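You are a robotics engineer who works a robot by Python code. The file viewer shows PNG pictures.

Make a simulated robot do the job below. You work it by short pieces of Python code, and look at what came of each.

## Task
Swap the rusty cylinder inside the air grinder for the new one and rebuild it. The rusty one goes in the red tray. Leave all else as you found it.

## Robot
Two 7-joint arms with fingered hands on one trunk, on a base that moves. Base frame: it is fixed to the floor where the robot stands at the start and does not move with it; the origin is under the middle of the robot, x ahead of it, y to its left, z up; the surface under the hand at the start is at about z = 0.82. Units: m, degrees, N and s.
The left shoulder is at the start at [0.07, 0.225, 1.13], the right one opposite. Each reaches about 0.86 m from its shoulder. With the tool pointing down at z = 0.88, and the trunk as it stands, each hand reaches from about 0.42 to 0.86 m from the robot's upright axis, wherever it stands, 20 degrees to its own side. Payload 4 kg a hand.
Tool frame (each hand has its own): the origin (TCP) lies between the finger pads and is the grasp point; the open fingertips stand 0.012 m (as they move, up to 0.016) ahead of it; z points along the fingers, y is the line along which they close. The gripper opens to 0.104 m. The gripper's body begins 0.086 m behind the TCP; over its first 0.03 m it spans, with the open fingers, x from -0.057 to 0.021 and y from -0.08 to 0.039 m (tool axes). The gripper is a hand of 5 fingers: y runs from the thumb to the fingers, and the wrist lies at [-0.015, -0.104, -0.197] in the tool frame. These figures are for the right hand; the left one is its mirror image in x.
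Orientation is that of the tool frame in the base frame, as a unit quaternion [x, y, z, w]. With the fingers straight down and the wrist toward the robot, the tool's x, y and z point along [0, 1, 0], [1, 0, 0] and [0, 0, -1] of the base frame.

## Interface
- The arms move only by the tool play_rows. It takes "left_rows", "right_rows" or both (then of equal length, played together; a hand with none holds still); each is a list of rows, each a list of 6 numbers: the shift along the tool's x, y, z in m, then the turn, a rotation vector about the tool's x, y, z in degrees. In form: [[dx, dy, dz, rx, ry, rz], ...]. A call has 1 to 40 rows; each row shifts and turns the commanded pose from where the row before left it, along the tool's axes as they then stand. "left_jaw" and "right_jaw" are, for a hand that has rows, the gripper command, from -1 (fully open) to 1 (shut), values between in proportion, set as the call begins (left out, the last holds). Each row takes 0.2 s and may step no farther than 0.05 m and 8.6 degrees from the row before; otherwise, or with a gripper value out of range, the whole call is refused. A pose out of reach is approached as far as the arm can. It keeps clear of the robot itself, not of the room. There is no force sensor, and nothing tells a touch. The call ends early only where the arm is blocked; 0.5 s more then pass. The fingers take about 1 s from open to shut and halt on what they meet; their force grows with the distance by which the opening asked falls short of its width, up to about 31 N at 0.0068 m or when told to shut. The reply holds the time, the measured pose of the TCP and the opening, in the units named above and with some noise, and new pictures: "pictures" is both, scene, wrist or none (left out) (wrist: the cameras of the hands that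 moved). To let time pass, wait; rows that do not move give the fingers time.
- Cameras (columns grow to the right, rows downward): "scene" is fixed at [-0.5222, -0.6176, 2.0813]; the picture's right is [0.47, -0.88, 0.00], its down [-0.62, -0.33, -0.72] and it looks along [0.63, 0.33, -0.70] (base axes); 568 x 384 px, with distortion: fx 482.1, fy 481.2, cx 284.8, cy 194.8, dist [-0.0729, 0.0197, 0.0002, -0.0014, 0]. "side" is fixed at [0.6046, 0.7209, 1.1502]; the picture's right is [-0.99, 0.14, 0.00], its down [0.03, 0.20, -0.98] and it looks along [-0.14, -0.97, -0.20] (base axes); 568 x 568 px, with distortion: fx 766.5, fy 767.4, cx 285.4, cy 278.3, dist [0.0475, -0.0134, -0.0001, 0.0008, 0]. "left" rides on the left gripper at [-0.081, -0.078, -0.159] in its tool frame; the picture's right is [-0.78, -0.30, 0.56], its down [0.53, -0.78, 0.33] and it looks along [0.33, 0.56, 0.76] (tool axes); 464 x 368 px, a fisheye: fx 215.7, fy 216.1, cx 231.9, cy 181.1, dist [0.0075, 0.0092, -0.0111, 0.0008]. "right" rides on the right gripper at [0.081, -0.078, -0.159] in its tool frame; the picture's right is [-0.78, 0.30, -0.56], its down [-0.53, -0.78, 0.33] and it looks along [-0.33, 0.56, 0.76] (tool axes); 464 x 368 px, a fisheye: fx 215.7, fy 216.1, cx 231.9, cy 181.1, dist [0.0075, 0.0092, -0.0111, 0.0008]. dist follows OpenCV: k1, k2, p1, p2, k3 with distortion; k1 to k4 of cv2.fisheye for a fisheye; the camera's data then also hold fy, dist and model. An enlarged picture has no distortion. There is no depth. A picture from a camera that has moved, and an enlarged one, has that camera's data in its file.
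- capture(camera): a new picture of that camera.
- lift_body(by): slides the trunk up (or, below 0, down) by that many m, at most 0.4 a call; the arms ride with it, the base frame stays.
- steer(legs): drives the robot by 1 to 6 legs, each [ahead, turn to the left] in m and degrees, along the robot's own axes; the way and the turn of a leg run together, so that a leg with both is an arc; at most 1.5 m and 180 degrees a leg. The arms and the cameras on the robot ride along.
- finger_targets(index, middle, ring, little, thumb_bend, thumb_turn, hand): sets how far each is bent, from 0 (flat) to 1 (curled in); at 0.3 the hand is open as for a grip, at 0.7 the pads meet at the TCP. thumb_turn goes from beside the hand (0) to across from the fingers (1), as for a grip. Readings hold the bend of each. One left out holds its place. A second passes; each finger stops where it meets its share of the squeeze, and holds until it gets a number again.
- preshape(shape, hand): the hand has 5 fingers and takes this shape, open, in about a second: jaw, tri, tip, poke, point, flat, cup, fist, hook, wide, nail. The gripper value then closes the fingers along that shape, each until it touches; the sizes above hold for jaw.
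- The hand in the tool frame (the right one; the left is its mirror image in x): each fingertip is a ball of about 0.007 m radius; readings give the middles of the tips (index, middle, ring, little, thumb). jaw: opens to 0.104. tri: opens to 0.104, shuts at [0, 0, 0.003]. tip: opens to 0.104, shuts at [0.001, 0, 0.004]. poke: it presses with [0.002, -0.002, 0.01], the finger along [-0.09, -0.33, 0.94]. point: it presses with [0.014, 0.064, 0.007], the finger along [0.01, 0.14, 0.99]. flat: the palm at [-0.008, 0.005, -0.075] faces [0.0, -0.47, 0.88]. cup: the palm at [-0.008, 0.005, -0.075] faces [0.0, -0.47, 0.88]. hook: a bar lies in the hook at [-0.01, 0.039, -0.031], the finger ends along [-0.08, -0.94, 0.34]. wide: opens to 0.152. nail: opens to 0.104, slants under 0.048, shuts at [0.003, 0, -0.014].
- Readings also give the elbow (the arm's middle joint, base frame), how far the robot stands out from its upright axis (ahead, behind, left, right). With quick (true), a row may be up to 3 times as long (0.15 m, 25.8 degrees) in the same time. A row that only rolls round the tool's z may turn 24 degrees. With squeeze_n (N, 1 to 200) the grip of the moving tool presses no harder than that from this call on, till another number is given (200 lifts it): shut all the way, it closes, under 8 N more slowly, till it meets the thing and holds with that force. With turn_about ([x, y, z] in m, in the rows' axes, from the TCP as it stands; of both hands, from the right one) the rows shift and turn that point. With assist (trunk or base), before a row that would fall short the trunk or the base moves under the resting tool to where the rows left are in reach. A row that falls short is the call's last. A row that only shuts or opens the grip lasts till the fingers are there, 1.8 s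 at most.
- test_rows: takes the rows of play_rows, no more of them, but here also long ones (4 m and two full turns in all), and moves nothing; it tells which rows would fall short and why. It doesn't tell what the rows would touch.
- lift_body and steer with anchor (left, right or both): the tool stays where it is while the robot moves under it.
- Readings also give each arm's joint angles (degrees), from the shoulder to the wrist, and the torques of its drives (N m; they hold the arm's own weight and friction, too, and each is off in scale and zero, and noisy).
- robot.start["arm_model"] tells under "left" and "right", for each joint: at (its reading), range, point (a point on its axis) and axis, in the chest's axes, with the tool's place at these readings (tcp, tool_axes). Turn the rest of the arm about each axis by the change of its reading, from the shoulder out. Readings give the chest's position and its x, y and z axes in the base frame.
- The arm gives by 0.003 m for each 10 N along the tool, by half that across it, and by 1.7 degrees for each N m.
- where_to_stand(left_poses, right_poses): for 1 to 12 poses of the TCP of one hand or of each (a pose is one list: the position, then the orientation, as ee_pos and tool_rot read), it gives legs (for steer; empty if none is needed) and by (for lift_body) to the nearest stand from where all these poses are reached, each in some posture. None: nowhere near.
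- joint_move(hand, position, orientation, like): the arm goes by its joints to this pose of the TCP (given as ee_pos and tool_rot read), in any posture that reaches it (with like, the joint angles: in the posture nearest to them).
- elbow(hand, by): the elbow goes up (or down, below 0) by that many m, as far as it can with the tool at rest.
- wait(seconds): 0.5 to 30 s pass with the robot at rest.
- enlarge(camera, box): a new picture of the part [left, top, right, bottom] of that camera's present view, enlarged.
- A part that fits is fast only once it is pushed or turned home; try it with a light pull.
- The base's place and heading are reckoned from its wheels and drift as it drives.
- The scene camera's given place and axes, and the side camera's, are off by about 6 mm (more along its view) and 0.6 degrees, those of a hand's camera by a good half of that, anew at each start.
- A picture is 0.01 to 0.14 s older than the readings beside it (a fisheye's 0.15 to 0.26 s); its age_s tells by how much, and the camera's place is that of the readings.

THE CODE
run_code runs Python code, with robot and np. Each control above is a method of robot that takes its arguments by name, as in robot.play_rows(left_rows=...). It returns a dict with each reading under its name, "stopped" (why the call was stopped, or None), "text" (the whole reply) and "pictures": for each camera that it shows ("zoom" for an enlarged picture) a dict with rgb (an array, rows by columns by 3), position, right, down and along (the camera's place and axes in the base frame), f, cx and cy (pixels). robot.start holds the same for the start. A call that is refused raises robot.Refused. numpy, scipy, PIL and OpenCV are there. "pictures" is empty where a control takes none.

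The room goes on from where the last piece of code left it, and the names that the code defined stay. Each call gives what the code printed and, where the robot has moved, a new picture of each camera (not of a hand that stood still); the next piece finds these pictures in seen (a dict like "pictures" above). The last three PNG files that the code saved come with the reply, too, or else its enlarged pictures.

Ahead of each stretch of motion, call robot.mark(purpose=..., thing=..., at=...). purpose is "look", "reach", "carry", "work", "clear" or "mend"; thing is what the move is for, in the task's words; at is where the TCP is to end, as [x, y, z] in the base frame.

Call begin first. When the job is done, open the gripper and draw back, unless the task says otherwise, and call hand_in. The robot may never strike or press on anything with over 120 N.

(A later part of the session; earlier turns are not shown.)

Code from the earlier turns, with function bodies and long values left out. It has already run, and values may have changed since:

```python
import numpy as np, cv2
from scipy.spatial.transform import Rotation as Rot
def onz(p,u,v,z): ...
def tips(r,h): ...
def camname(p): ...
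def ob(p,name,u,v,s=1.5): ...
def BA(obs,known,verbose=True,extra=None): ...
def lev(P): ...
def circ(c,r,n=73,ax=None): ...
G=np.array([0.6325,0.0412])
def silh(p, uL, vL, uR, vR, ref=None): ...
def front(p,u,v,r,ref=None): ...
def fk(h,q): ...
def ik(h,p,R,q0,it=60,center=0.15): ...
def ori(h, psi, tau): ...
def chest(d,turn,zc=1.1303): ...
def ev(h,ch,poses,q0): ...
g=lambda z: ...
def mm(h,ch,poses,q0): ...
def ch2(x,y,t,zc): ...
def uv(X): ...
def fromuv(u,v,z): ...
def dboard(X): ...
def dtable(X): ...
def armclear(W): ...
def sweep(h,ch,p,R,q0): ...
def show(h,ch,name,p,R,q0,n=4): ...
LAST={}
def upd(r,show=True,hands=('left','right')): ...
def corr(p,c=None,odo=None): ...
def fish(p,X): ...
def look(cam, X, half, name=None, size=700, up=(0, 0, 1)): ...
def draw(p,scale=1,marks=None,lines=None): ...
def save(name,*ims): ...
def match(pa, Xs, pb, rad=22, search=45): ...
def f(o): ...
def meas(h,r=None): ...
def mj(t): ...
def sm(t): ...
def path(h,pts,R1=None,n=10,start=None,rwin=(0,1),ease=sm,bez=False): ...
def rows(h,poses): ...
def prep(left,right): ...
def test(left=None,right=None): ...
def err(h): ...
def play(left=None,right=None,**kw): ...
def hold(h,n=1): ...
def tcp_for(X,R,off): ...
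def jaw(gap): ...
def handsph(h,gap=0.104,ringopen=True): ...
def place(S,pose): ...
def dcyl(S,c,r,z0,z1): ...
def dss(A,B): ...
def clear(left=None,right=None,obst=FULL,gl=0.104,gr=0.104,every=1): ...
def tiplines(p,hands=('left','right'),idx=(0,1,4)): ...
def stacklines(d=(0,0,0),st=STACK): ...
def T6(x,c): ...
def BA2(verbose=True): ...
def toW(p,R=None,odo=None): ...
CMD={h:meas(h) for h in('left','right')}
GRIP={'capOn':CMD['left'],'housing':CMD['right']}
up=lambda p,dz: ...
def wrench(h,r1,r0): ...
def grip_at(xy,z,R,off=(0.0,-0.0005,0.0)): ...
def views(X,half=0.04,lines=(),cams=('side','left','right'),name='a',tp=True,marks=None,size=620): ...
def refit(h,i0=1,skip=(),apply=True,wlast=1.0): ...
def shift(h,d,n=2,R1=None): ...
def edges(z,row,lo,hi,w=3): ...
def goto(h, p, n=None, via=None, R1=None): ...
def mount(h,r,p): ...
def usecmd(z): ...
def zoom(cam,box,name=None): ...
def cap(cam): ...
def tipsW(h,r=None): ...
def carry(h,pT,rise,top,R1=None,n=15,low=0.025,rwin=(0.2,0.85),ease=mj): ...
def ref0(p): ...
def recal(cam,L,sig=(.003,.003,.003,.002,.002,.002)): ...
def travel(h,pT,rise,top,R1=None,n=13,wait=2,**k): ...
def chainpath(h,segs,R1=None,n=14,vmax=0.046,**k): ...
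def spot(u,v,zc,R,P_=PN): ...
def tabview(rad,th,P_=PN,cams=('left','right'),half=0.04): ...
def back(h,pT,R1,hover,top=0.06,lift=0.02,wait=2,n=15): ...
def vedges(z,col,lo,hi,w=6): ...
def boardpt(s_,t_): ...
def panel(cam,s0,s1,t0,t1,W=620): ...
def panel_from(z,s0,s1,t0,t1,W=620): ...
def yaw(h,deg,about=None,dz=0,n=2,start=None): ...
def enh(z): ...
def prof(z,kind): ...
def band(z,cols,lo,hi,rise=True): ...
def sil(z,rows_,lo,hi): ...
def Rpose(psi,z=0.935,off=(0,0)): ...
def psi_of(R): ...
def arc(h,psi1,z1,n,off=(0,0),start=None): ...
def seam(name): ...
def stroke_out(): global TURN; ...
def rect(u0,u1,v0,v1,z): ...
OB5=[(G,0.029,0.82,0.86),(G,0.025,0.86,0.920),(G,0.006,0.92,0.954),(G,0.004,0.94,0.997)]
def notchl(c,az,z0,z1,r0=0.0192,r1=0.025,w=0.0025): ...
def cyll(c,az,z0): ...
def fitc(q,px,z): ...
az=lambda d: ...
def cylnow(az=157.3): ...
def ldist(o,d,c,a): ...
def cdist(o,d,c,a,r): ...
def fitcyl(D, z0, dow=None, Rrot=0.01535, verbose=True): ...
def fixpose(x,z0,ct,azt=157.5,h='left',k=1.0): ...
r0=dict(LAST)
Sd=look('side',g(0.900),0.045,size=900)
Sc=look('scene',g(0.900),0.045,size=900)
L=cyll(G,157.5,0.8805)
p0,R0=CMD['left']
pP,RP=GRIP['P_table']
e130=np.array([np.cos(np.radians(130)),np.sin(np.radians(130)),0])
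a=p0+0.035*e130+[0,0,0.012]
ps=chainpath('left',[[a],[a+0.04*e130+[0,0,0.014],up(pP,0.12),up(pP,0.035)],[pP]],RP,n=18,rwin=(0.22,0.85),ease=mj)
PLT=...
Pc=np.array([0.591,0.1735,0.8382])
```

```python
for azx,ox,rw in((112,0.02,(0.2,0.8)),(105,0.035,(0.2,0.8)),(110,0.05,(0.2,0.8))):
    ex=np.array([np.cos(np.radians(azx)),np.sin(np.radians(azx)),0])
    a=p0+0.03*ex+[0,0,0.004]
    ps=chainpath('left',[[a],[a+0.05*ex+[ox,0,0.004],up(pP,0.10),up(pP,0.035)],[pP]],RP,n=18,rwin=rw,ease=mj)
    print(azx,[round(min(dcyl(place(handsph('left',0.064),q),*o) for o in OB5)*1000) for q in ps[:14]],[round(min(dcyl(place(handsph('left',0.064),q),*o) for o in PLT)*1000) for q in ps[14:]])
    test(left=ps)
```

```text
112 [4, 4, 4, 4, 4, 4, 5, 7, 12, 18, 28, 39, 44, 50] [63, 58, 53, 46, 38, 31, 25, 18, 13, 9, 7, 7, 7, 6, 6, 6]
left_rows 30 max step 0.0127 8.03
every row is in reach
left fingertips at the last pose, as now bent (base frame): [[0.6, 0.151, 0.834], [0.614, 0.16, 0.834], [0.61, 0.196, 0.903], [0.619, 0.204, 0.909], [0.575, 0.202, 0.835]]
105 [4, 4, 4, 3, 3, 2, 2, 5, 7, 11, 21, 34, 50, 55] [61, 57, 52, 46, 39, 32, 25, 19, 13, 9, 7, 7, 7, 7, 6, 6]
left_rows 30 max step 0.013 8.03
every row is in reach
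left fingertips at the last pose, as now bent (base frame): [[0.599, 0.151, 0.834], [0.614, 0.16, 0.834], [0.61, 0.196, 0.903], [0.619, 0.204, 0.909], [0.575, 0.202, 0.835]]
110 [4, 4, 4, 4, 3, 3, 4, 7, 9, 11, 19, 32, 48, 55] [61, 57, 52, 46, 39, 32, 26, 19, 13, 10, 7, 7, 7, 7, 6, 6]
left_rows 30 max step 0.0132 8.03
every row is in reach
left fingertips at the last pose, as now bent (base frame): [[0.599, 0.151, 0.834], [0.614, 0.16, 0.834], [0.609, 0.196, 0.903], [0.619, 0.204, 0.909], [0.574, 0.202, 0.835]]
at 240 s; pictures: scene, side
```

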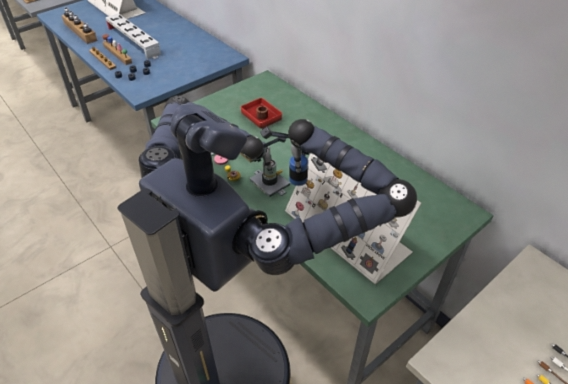

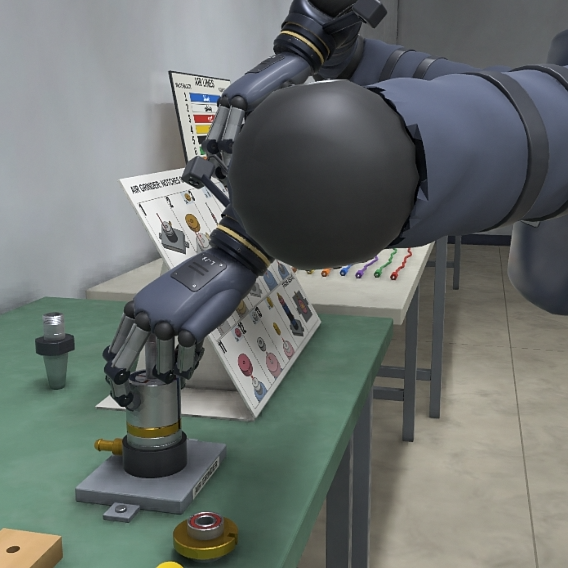

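```python
ex=np.array([np.cos(np.radians(116)),np.sin(np.radians(116)),0]);a=p0+0.03*ex+[0,0,0.004]
ps=chainpath('left',[[a],[a+0.05*ex+[0.026,0,0.004],up(pP,0.10),up(pP,0.035)],[pP]],RP,n=18,rwin=(0.2,0.8),ease=mj)
t=robot.test_rows(**prep(ps,None))['text'];print(t[:60])
assert t.startswith('every row')
robot.mark(purpose='clear',thing='new cylinder',at=[float(v) for v in p0])
play(left=hold('left',1),left_jaw=jaw(0.067))
robot.mark(purpose='reach',thing='front plate with bearing',at=[float(v) for v in pP])
play(left=ps[1:-1])
views(up(Pc,-0.003),0.05,[circ(Pc,0.025),circ(up(Pc,0.009),0.014)],cams=('side','left','scene'),name='a')
views(g(0.905),0.045,cyll(G,157.5,0.8805)[1:],cams=('side','scene','right'),name='b',tp=False)
```

```text
every row is in reach
left fingertips at the last pose, as n
left at [0.6333 0.0415 0.9107] err [ 0.7 -0.   0.6] [-0.1  -0.31  0.06] gap 0.0667 
   q [84.7, 44.5, -95.4, 129.2, 44.3, -104.1, 142.4] elbow [0.5324, 0.3396, 1.1217] 
   tq [20.12, -1.46, 4.09, -0.45, -0.94, -0.04, 0.16] 
   tips [[-0.0086, 0.0399, 0.0038], [0.009, 0.0404, 0.0032], [0.025, -0.0062, -0.0564], [0.0367, -0.0086, -0.063], [0.0003, -0.0418, 0.0022]]
t 241.4 chest z 1.1446
["left joints allow a turn about the tool's z of: [100.0, -40.0]"]
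left at [0.5907 0.1752 0.8386] err [0.5 2.1 0.8] [-0.07 -0.06 -0.18] gap 0.0667 
   q [82.8, 86.3, -105.6, 124.4, 77.4, -34.6, -1.6] elbow [0.3557, 0.4954, 1.1384] 
   tq [11.37, 1.06, 4.25, 0.14, -0.03, 0.78, 0.14] 
   tips [[-0.0086, 0.0399, 0.0038], [0.0085, 0.0405, 0.0038], [0.0246, -0.007, -0.0558], [0.0371, -0.0078, -0.0625], [0.0003, -0.0418, 0.0022]]
t 247.2 chest z 1.1475
["left joints allow a turn about the tool's z of: [190.0, -140.0]"]
at 247 s; pictures: scene, left, side, a.png, b.png
```

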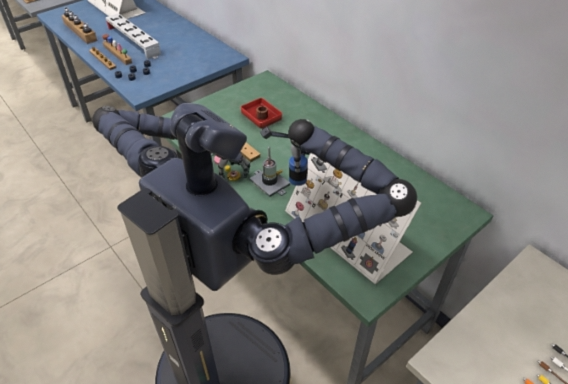

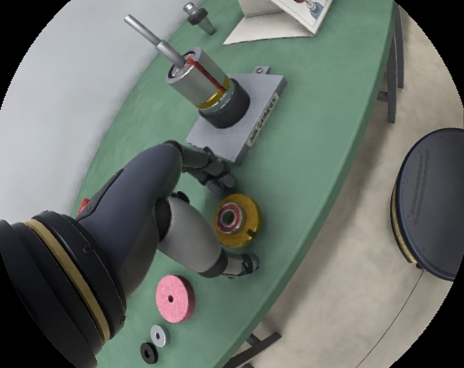

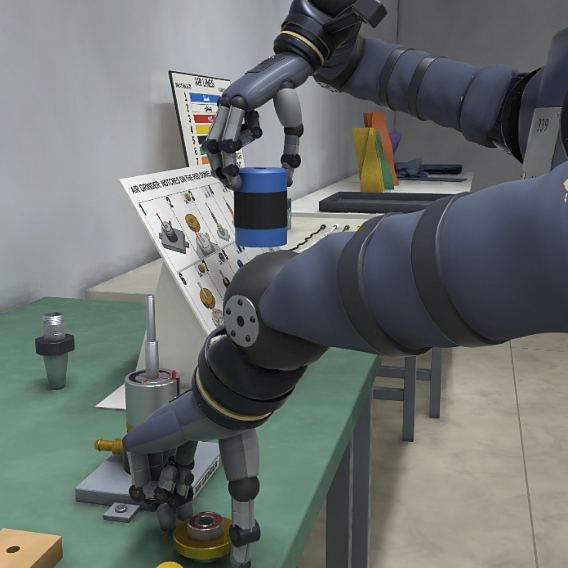

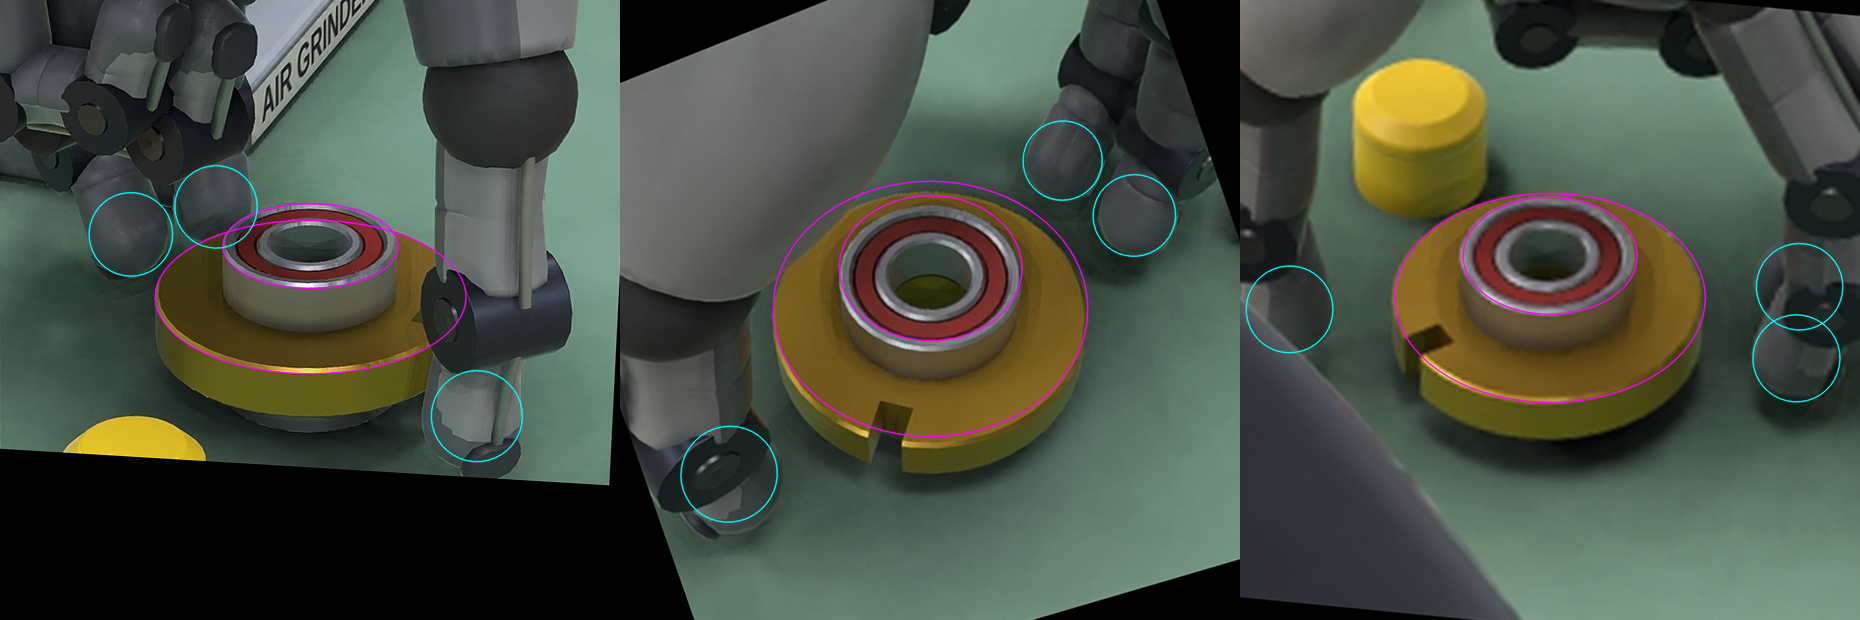

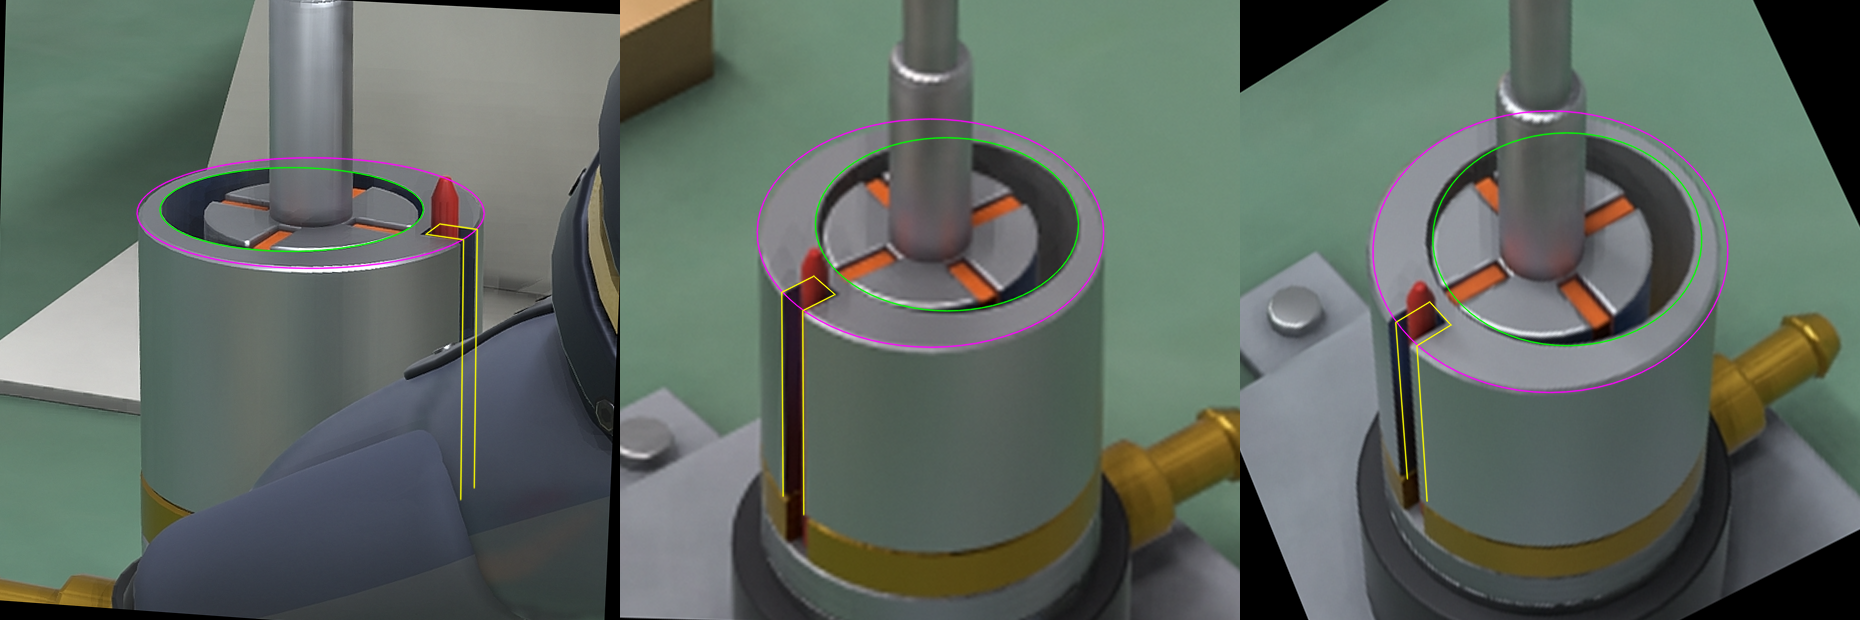

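```python
N0=look('left',up(Pc,0.0),0.04,size=800)
play(left=shift('left',[0,-0.0005,-0.0008],1),left_jaw=1,squeeze_n=9)
N1=look('left',up(Pc,0.0),0.04,size=800)
save('b',draw(N0),draw(N1))
views(up(Pc,-0.003),0.045,[circ(Pc,0.025),circ(up(Pc,0.009),0.014)],cams=('side','scene'),name='a',size=800)
```

```text
left at [0.5905 0.1725 0.8367] err [ 0.4 -0.1 -0.3] [-0.07 -0.06 -0.18] gap 0.0418 
   q [82.7, 86.1, -105.6, 124.5, 77.0, -34.5, -1.2] elbow [0.355, 0.4962, 1.1363] 
   tq [11.9, 0.46, 4.51, 0.27, -0.11, 0.74, 0.2] 
   tips [[-0.0081, 0.0273, 0.0043], [0.0089, 0.0264, 0.0041], [0.0259, -0.0067, -0.0596], [0.0357, -0.0081, -0.0659], [0.0001, -0.031, 0.0033]]
t 248.9 chest z 1.1475
["left joints allow a turn about the tool's z of: [190.0, -140.0]"]
at 249 s; pictures: scene, left, side, b.png, a.png
```

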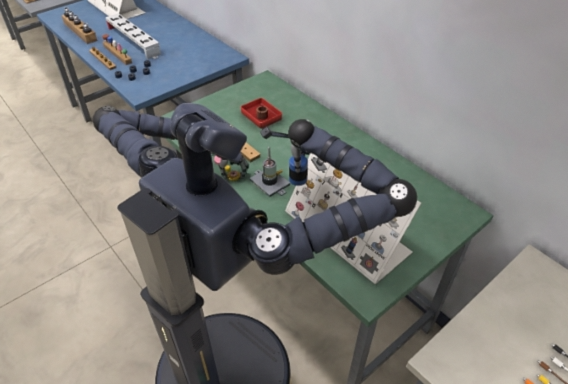

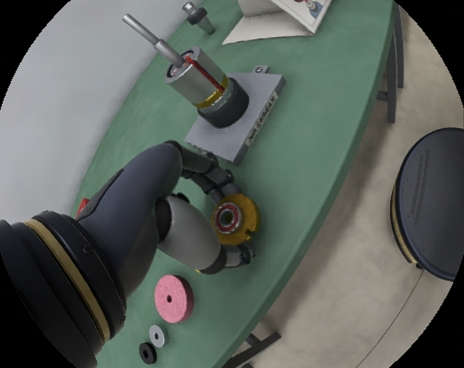

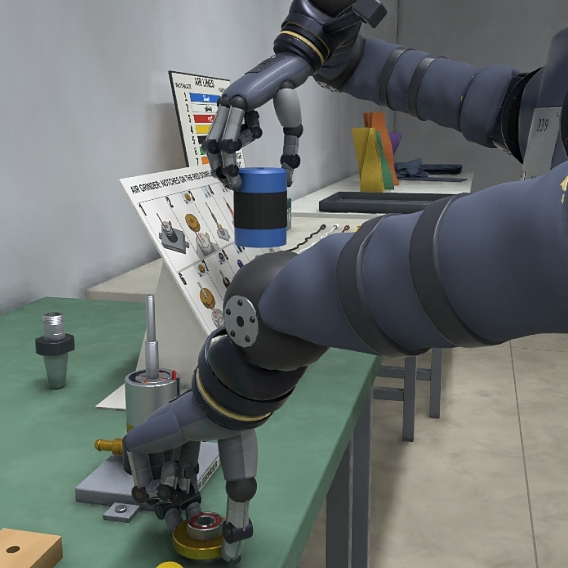

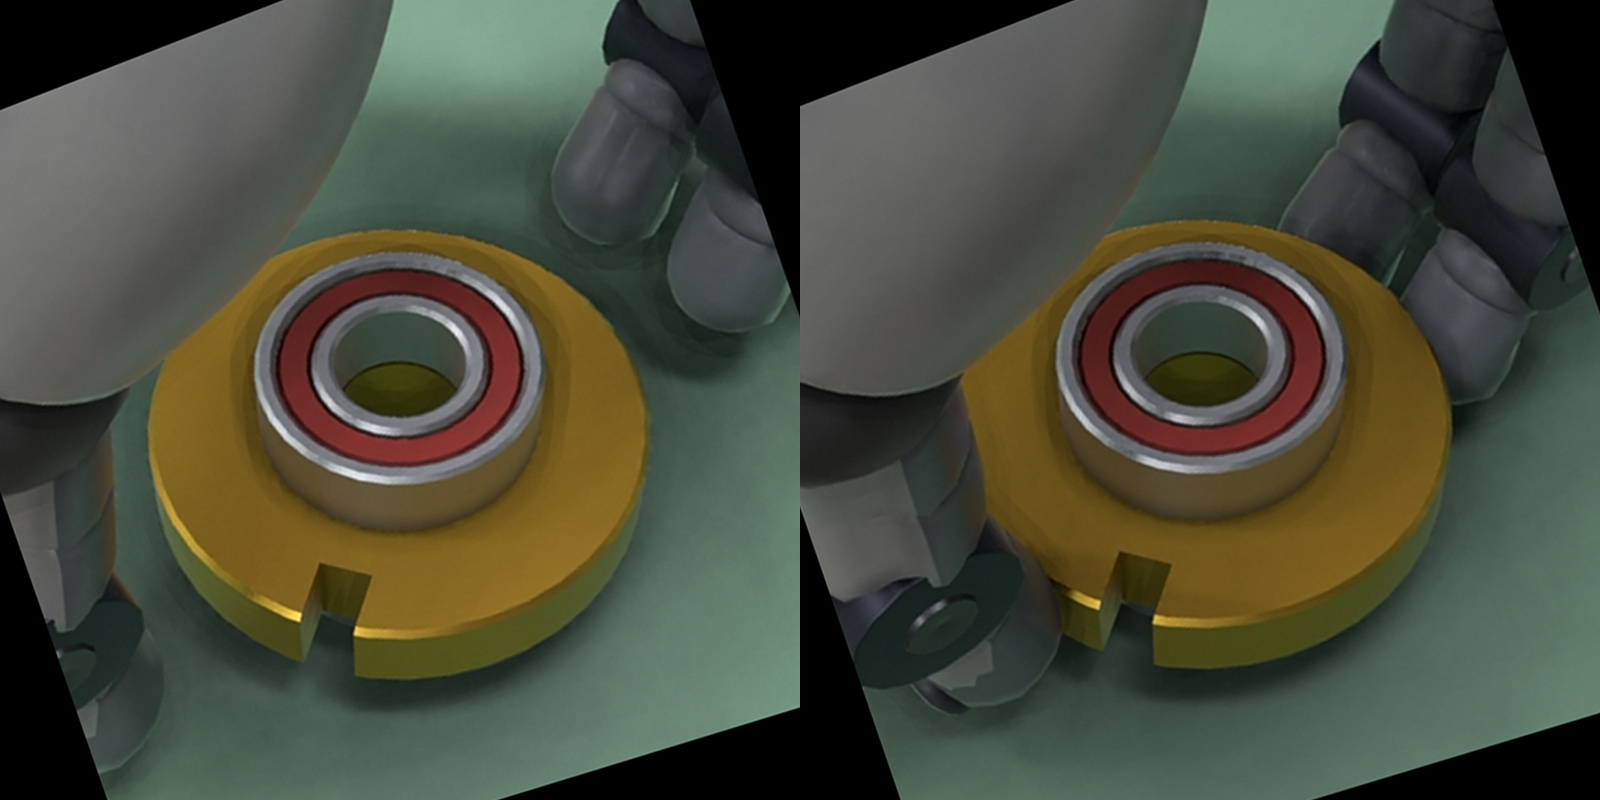

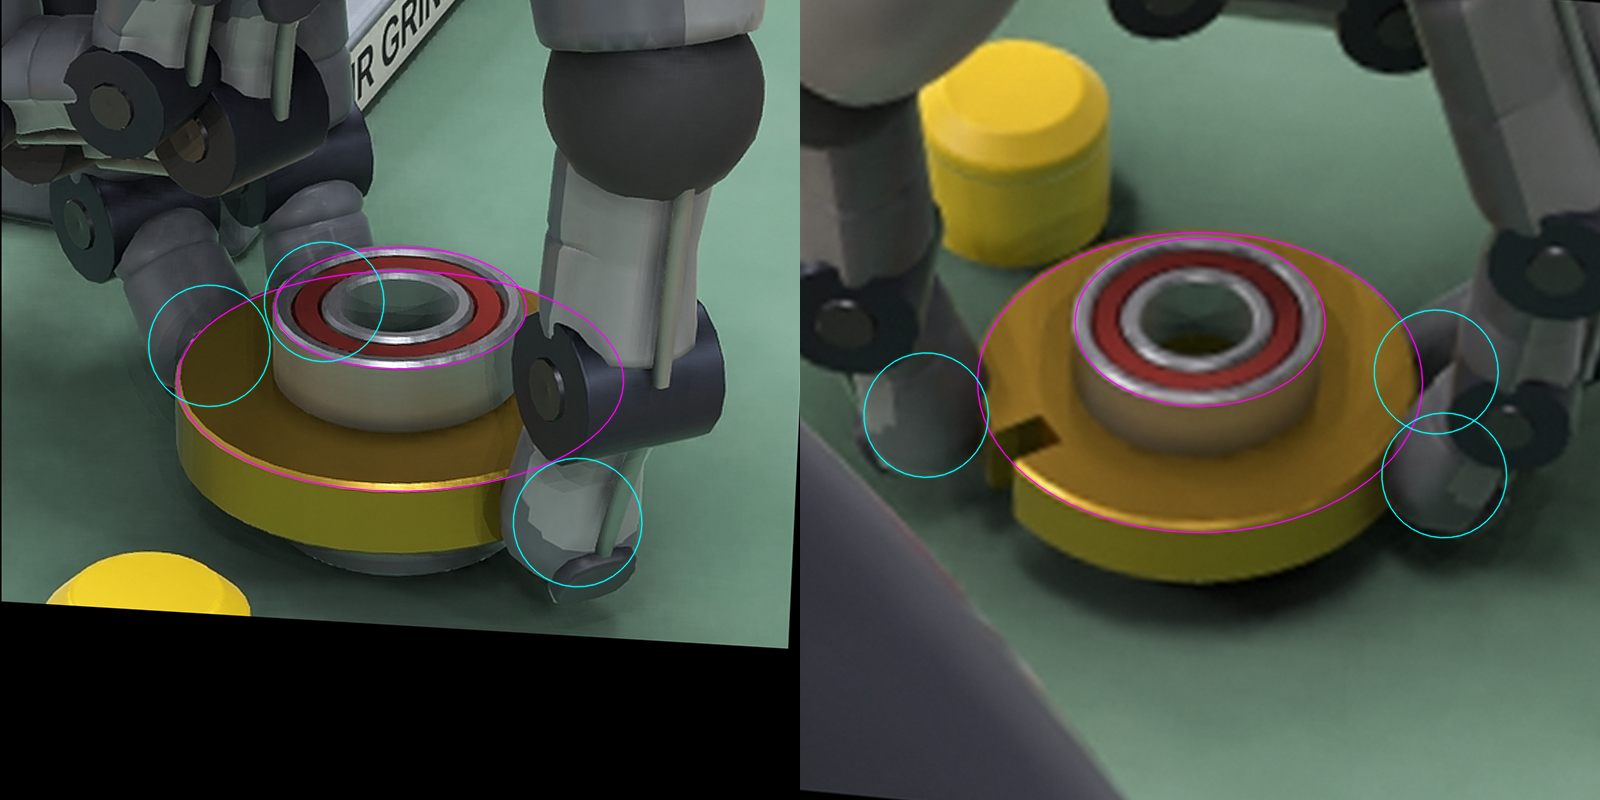

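```python
q=corr(N1)
c,r=fitc(q,[(1452-800,420),(1200-800,220),(1240-800,621),(1101-800,601),(1155-800,617),(1390-800,555)],0.8382);print(c,r)
Nn=[onz(q,u-800,v,0.8382)[:2] for u,v in[(1119,552),(1171,564),(1101,601),(1155,617)]]
print([(round(az(n-c),1),round(np.linalg.norm(n-c)*1000,1)) for n in Nn])
azP=np.mean([az(n-c) for n in Nn]);print(azP)
p0,R0=CMD['left'];GRIP['P_table2']=CMD['left']
R1=Rot.from_euler('z',157.3-azP,degrees=True).as_matrix()@R0
pT=np.array([0.6314,0.0406,0.9575+0.0075-0.0005])
hi=np.array([pT[0],pT[1],1.016])
ps=chainpath('left',[[up(p0,0.03)],[up(p0,0.20),up(hi,0.045),hi],[pT]],R1,n=24,vmax=0.028,ease=mj,rwin=(0.2,0.7))
for p,R in ps: print(np.round(p,4))
test(left=ps)
```

```text
[0.5902 0.1731] 0.024583011507359875
[(np.float64(145.1), np.float64(19.0)), (np.float64(160.6), np.float64(18.7)), (np.float64(147.3), np.float64(24.5)), (np.float64(159.7), np.float64(24.6))]
153.17504656776694
[0.5901 0.1726 0.8372]
[0.5901 0.1726 0.8387]
[0.5901 0.1726 0.8425]
[0.5901 0.1726 0.8491]
[0.5901 0.1726 0.859 ]
[0.5901 0.1726 0.8723]
[0.5904 0.1719 0.8889]
[0.591  0.1698 0.9085]
[0.5924 0.1655 0.9303]
[0.5946 0.1584 0.9535]
[0.5979 0.1476 0.9767]
[0.6025 0.1329 0.9983]
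[0.6083 0.1145 1.0164]
[0.6149 0.0933 1.0294]
[0.6219 0.0709 1.0356]
[0.6284 0.0501 1.0323]
[0.6314 0.0406 1.0165]
[0.6314 0.0406 0.9998]
[0.6314 0.0406 0.9865]
[0.6314 0.0406 0.9766]
[0.6314 0.0406 0.97  ]
[0.6314 0.0406 0.9662]
[0.6314 0.0406 0.9647]
[0.6314 0.0406 0.9645]
left_rows 24 max step 0.0265 0.51
every row is in reach
left fingertips at the last pose, as now bent (base frame): [[0.644, 0.019, 0.961], [0.657, 0.03, 0.961], [0.648, 0.066, 1.025], [0.656, 0.074, 1.031], [0.614, 0.069, 0.962]]
at 249 s; pictures: scene, side
```

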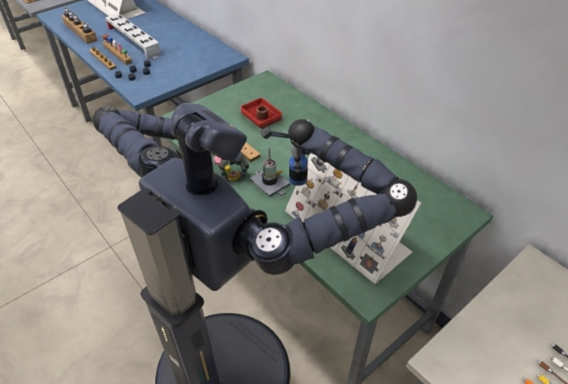

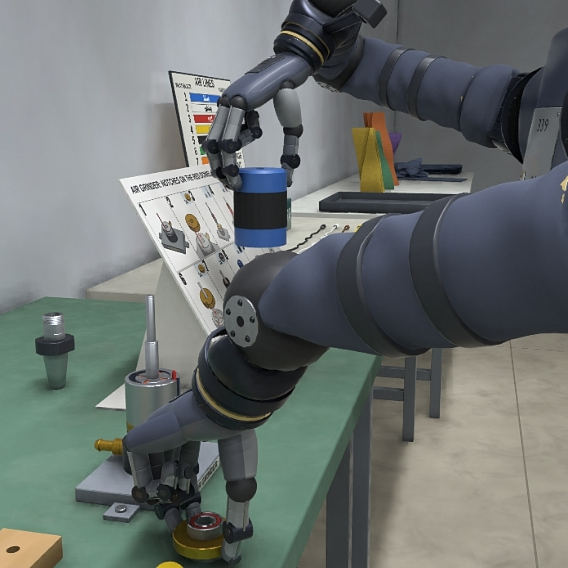

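```python
R1=Rot.from_euler('z',3.2,degrees=True).as_matrix()@R0
hv=np.array([0.6314,0.0406,1.008])
ps=chainpath('left',[[up(p0,0.03)],[up(p0,0.195),up(hv,0.04),hv]],R1,n=19,vmax=0.028,ease=mj,rwin=(0.2,0.8))
print(np.round([p for p,R in ps[-9:]],4))
robot.mark(purpose='carry',thing='front plate with bearing',at=[0.6314,0.0406,0.9277])
play(left=ps)
def platel(zb,az_=157.5): return [circ(g(zb),0.025),circ(g(zb+0.0088),0.025),(circ(g(zb+0.0178),0.014),(0,255,0))]+notchl(G,az_,zb,zb+0.0088,r0=0.0187)
views(g(1.005),0.04,platel(1.001)+[(circ(g(0.995),0.004),(0,128,255))],cams=('side','left','scene'),name='a',tp=False)
```

```text
[[0.6061 0.1215 1.0036]
 [0.6124 0.1013 1.0173]
 [0.6187 0.0811 1.0248]
 [0.6243 0.0633 1.0262]
 [0.6285 0.05   1.0227]
 [0.6307 0.0428 1.0162]
 [0.6313 0.0408 1.0108]
 [0.6314 0.0406 1.0084]
 [0.6314 0.0406 1.008 ]]
left at [0.6324 0.0404 1.008 ] err [ 1.  -0.2 -0. ] [-0.11  0.05 -0.34] gap 0.0407 
   q [101.8, 62.6, -92.7, 121.3, 84.6, -59.4, 24.0] elbow [0.4677, 0.4251, 1.1821] 
   tq [18.8, -2.96, 5.22, -2.55, -0.44, 0.8, 0.17] 
   tips [[-0.0076, 0.0265, 0.0039], [0.0089, 0.0264, 0.0041], [0.0244, -0.005, -0.0653], [0.0369, -0.0057, -0.0702], [0.0001, -0.031, 0.0033]]
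t 253.2 chest z 1.1482
["left joints allow a turn about the tool's z of: [190.0, -170.0]"]
at 253 s; pictures: scene, left, side, a.png
```

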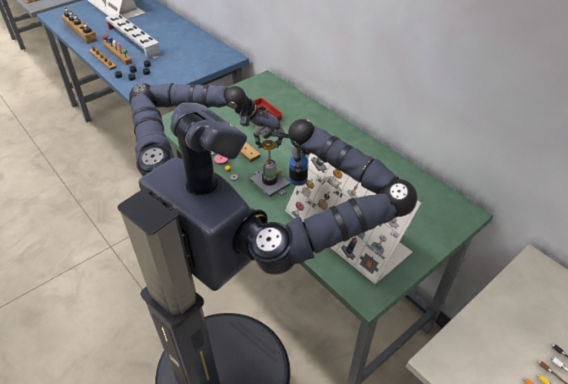

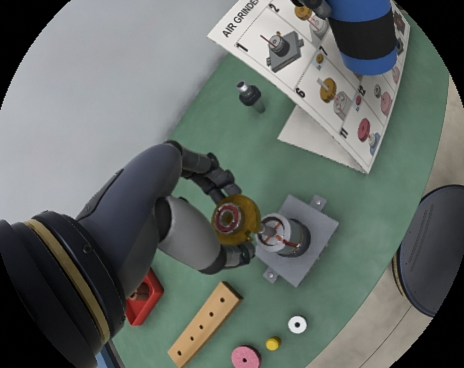

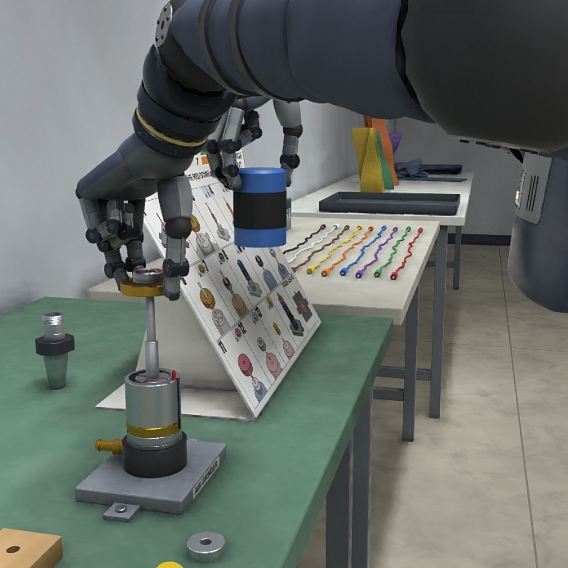

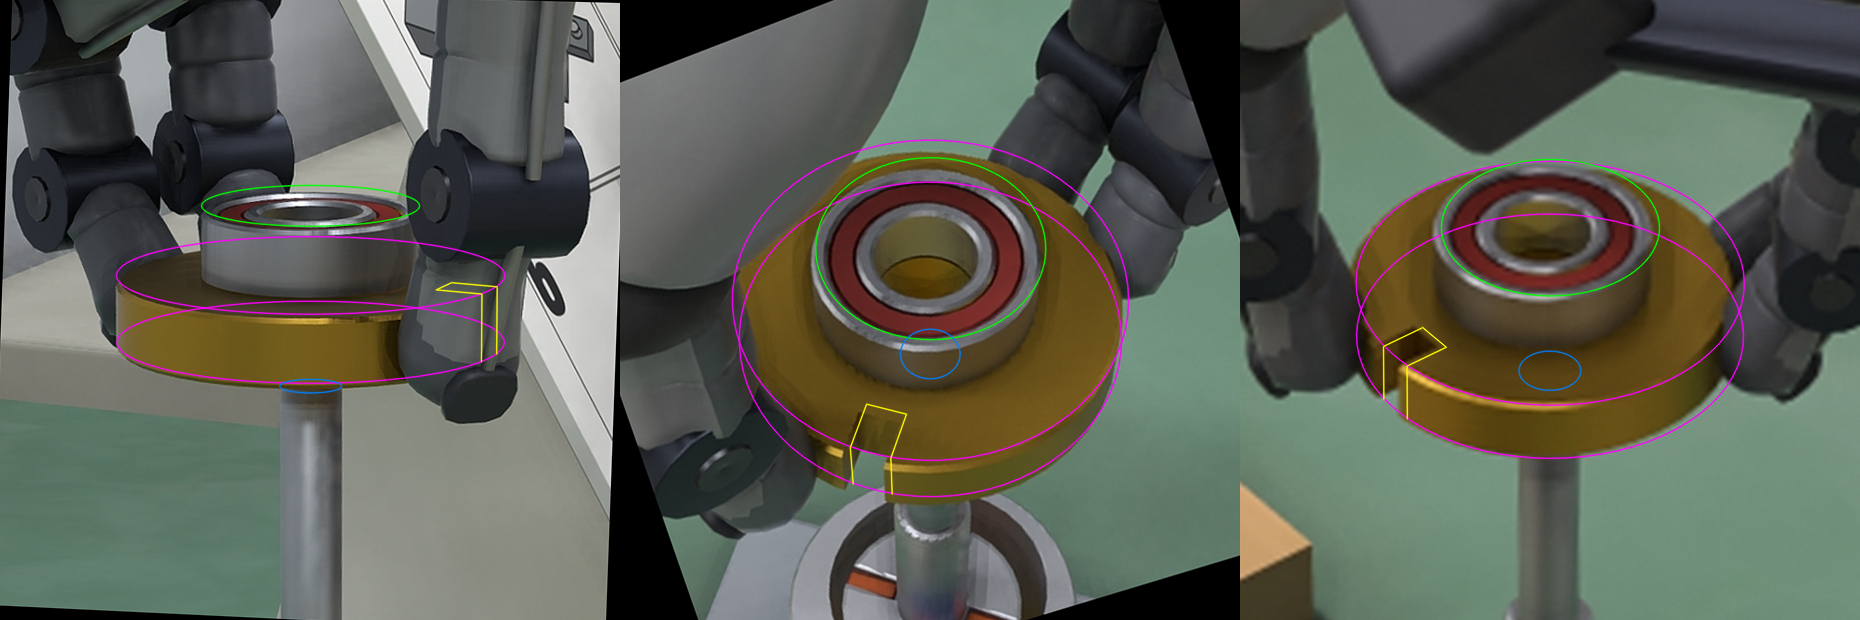

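```python
p0=CMD['left'][0]
play(left=chainpath('left',[[p0+[0,-0.0008,-0.003],p0+[0,-0.0008,-0.044]]],n=7,ease=mj))
views(g(0.955),0.04,platel(0.957)+[(circ(g(0.953),0.006),(0,128,255))],cams=('side','scene'),name='a',tp=False,size=900)
```

```text
left at [0.6326 0.0408 0.9647] err [1.2 1.  0.7] [-0.04  0.2  -0.23] gap 0.0407 
   q [96.4, 63.0, -94.9, 122.2, 78.1, -55.0, 25.6] elbow [0.4713, 0.4259, 1.164] 
   tq [18.58, -3.18, 5.34, -2.03, -0.53, 0.82, 0.23] 
   tips [[-0.0076, 0.0265, 0.0039], [0.0089, 0.0264, 0.0041], [0.0244, -0.005, -0.0653], [0.0369, -0.0057, -0.0702], [0.0001, -0.031, 0.0033]]
t 254.7 chest z 1.1482
["left joints allow a turn about the tool's z of: [190.0, -140.0]"]
at 255 s; pictures: scene, left, side, a.png
```

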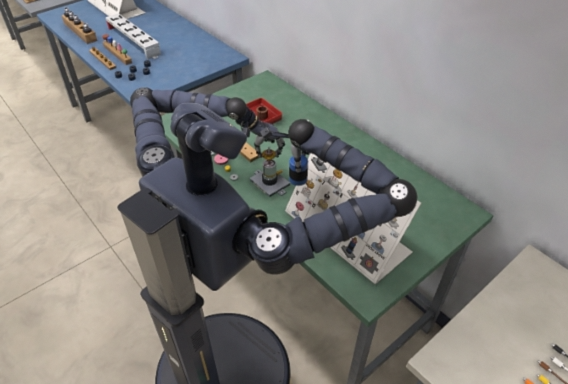

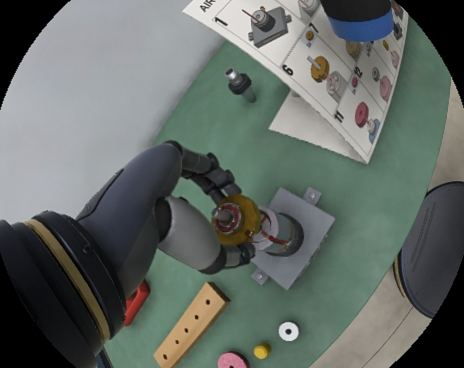

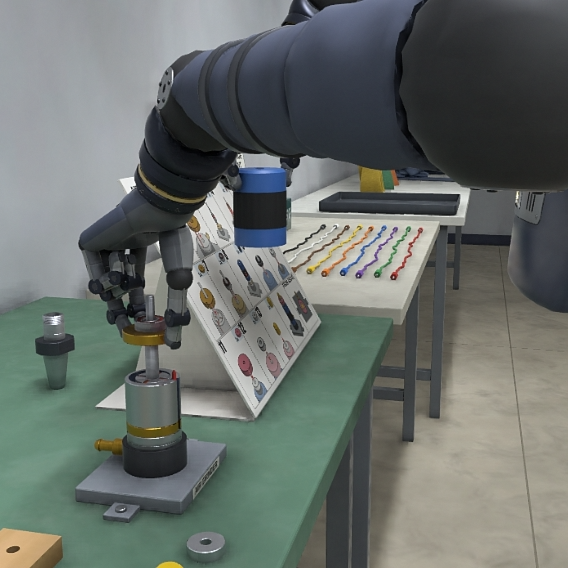

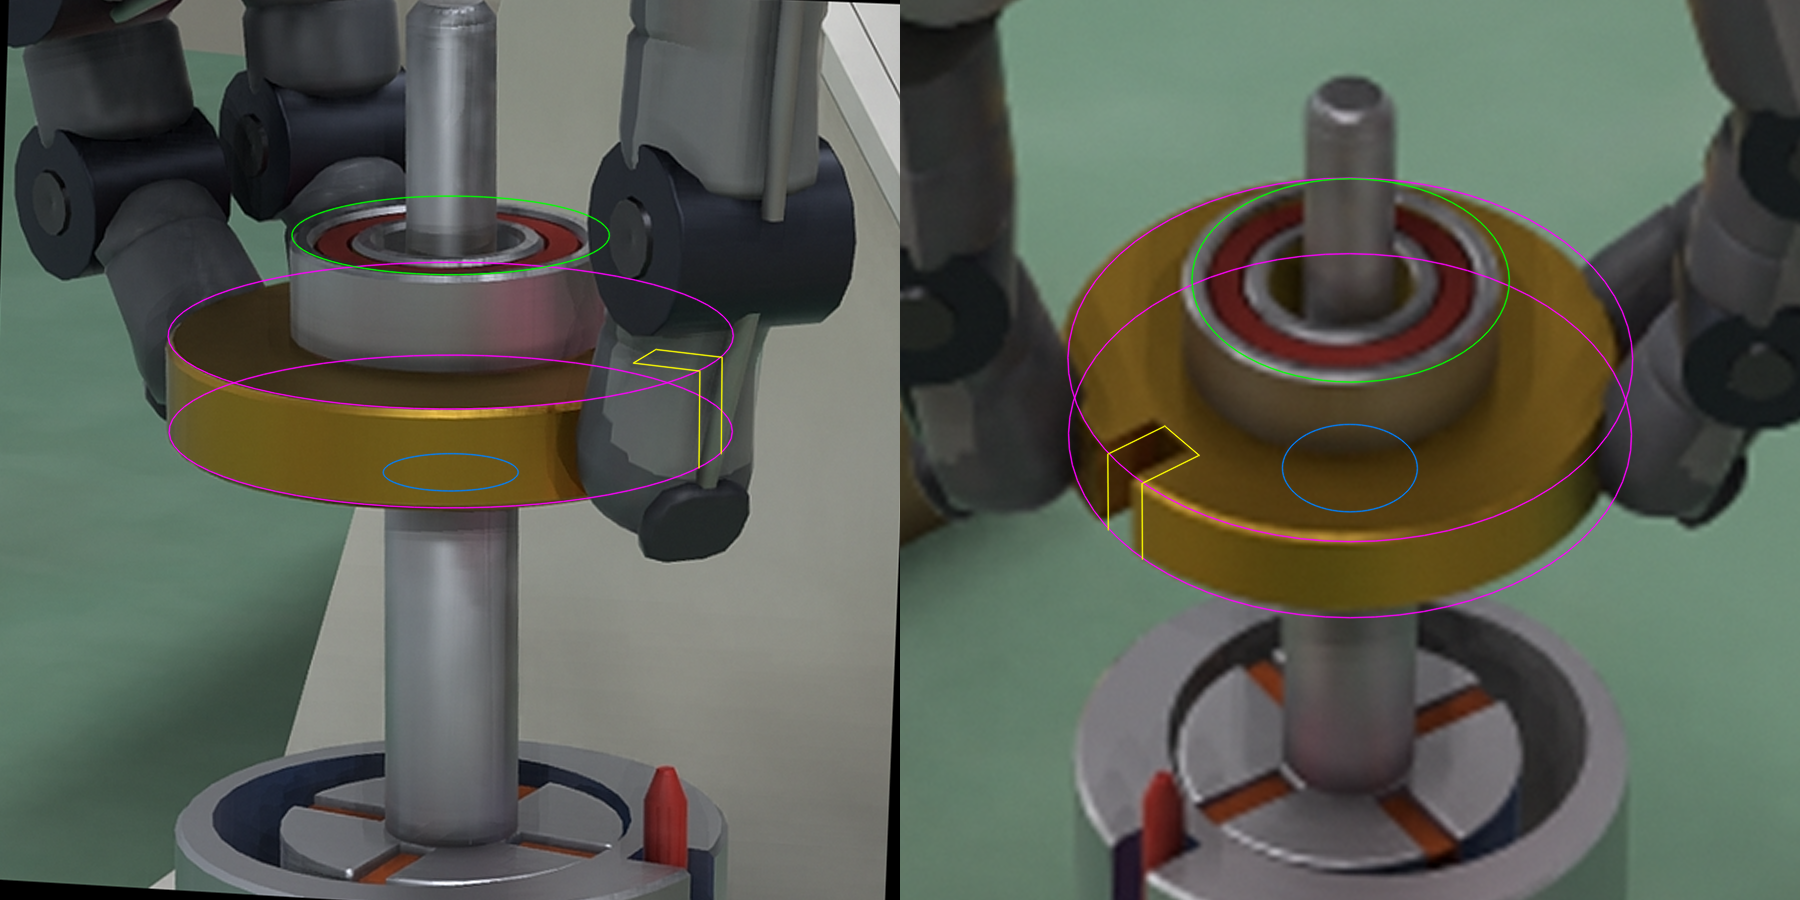

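```python
p0=CMD['left'][0];r0=dict(LAST)
d=np.array([-0.0004,-0.0012,0])
ps=[(p0+d+[0,0,-0.0005],CMD['left'][1])];ps+=path('left',[p0+d+[0,0,-0.0265]],n=7,start=ps[-1],ease=mj)
play(left=ps)
views(g(0.932),0.04,platel(0.9305),cams=('side','scene'),name='a',tp=False,size=900);print(wrench('left',LAST,r0))
```

```text
left at [0.6307 0.0397 0.9375] err [-0.3  1.1 -0. ] [-0.04  0.2  -0.23] gap 0.0409 
   q [93.0, 62.8, -96.2, 122.3, 73.6, -52.4, 27.2] elbow [0.4709, 0.4271, 1.1548] 
   tq [18.58, -2.92, 5.31, -0.85, -0.43, 0.79, 0.24] 
   tips [[-0.0076, 0.0265, 0.0039], [0.0089, 0.0264, 0.0041], [0.0244, -0.005, -0.0653], [0.0369, -0.0057, -0.0702], [0.0001, -0.031, 0.0033]]
t 256.6 chest z 1.1482
["left joints allow a turn about the tool's z of: [190.0, -140.0]"]
(array([-4.5,  1.6,  0.5]), array([-0.26, -0.75,  0.28]))
at 257 s; pictures: scene, left, side, a.png
```

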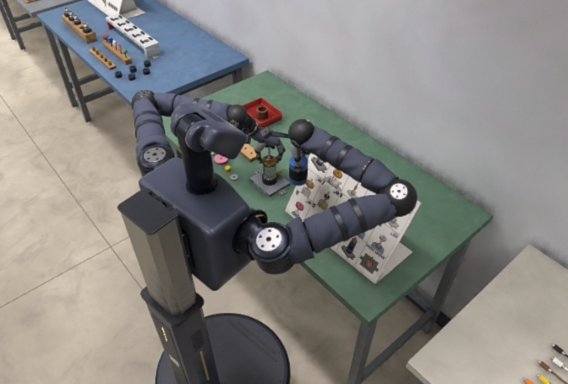

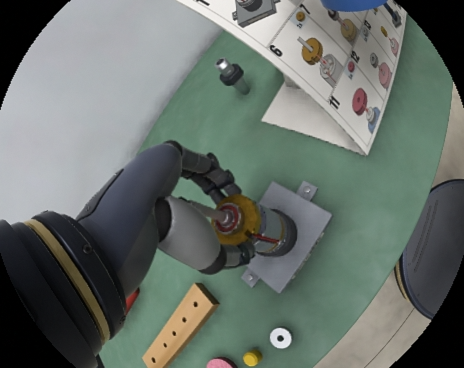

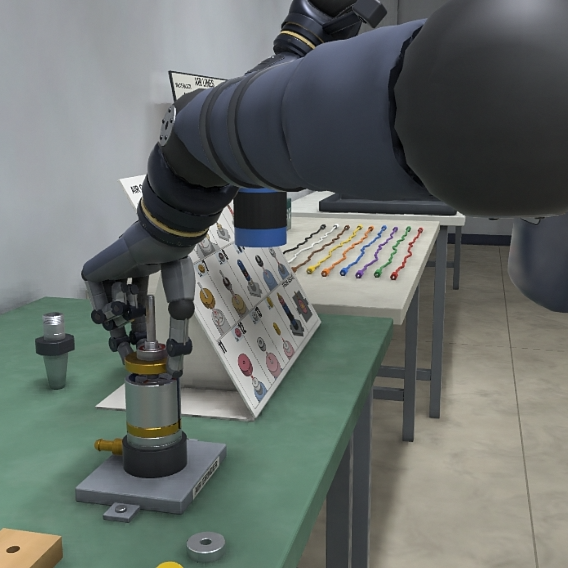

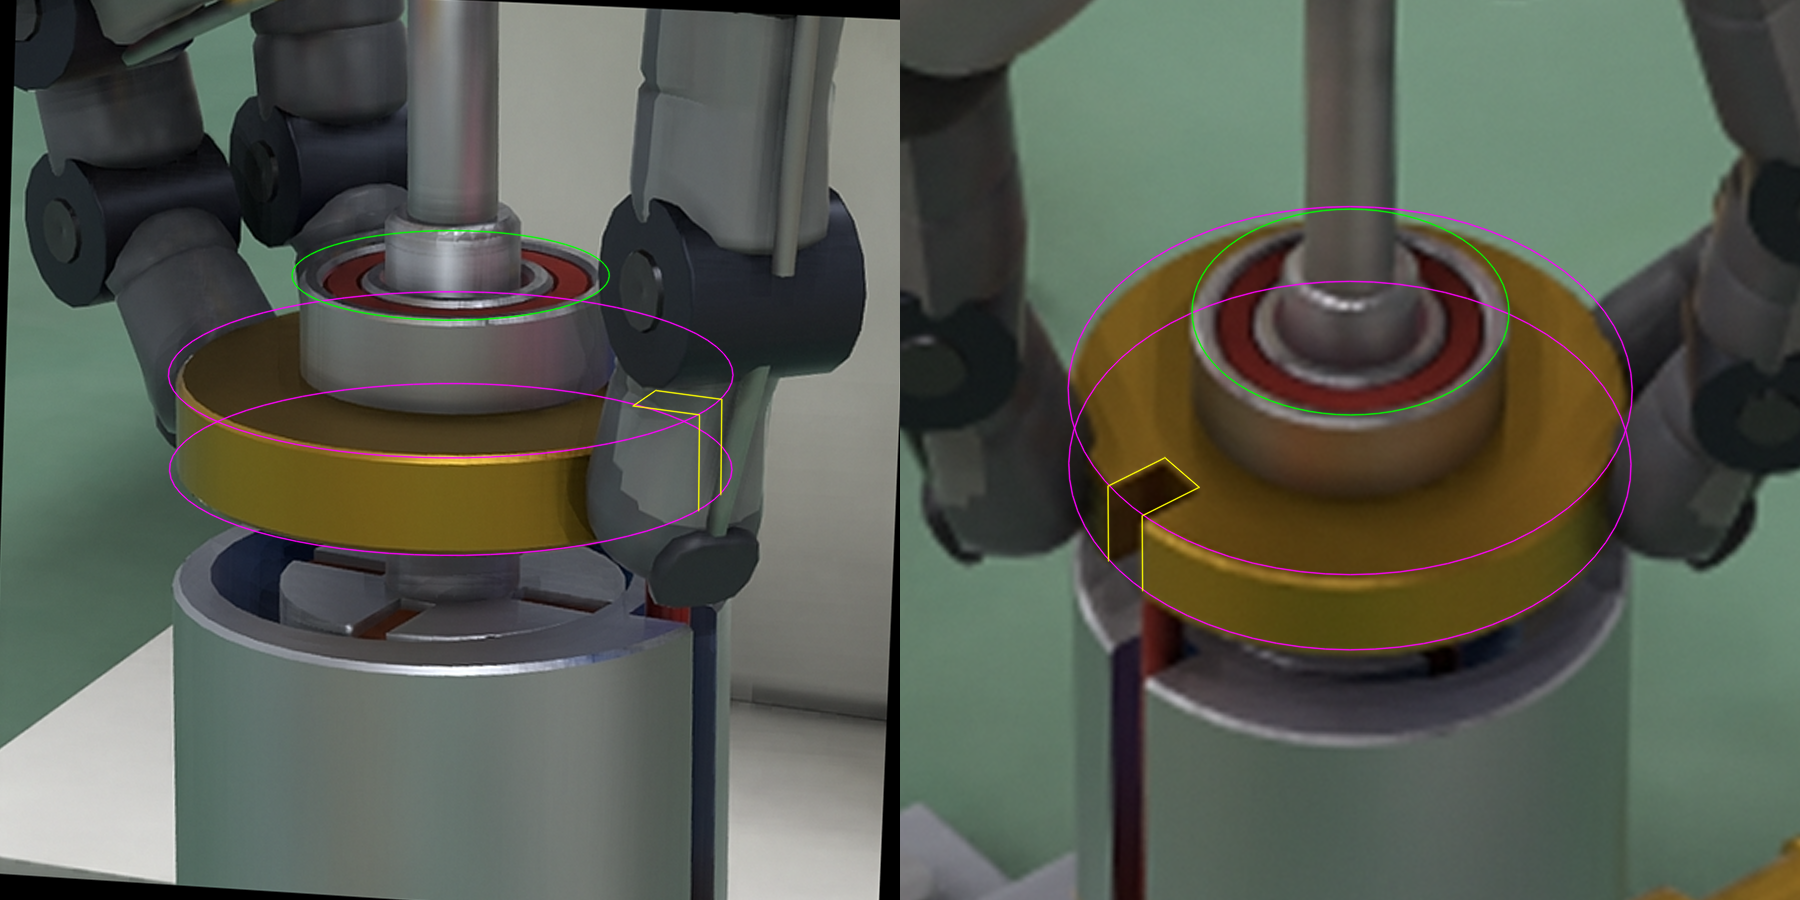

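```python
p0=CMD['left'][0];r0=dict(LAST)
d=np.array([0.0005,0.0001,0])
play(left=chainpath('left',[[p0+d+[0,0,-0.001],p0+d+[0,0,-0.0105]]],n=4,ease=sm))
views(g(0.925),0.04,platel(0.9202),cams=('side','scene'),name='a',tp=False,size=900);print(wrench('left',LAST,r0))
views(g(0.925),0.045,[],cams=('left','right'),name='b',tp=False,size=700)
```

```text
left at [0.6321 0.038  0.9275] err [ 0.6 -0.7  0.5] [-0.    0.09 -0.23] gap 0.0407 
   q [91.7, 62.6, -96.6, 122.0, 72.0, -51.3, 27.4] elbow [0.47, 0.4222, 1.151] 
   tq [18.41, -2.37, 5.08, -1.61, -0.49, 0.72, 0.13] 
   tips [[-0.0076, 0.0265, 0.0039], [0.0089, 0.0264, 0.0041], [0.0244, -0.005, -0.0653], [0.0369, -0.0057, -0.0702], [0.0001, -0.031, 0.0033]]
t 257.6 chest z 1.1482
["left joints allow a turn about the tool's z of: [190.0, -140.0]"]
(array([ 2.3,  1.5, -0.6]), array([-0.25,  0.39, -0.36]))
at 258 s; pictures: scene, left, side, a.png, b.png
```

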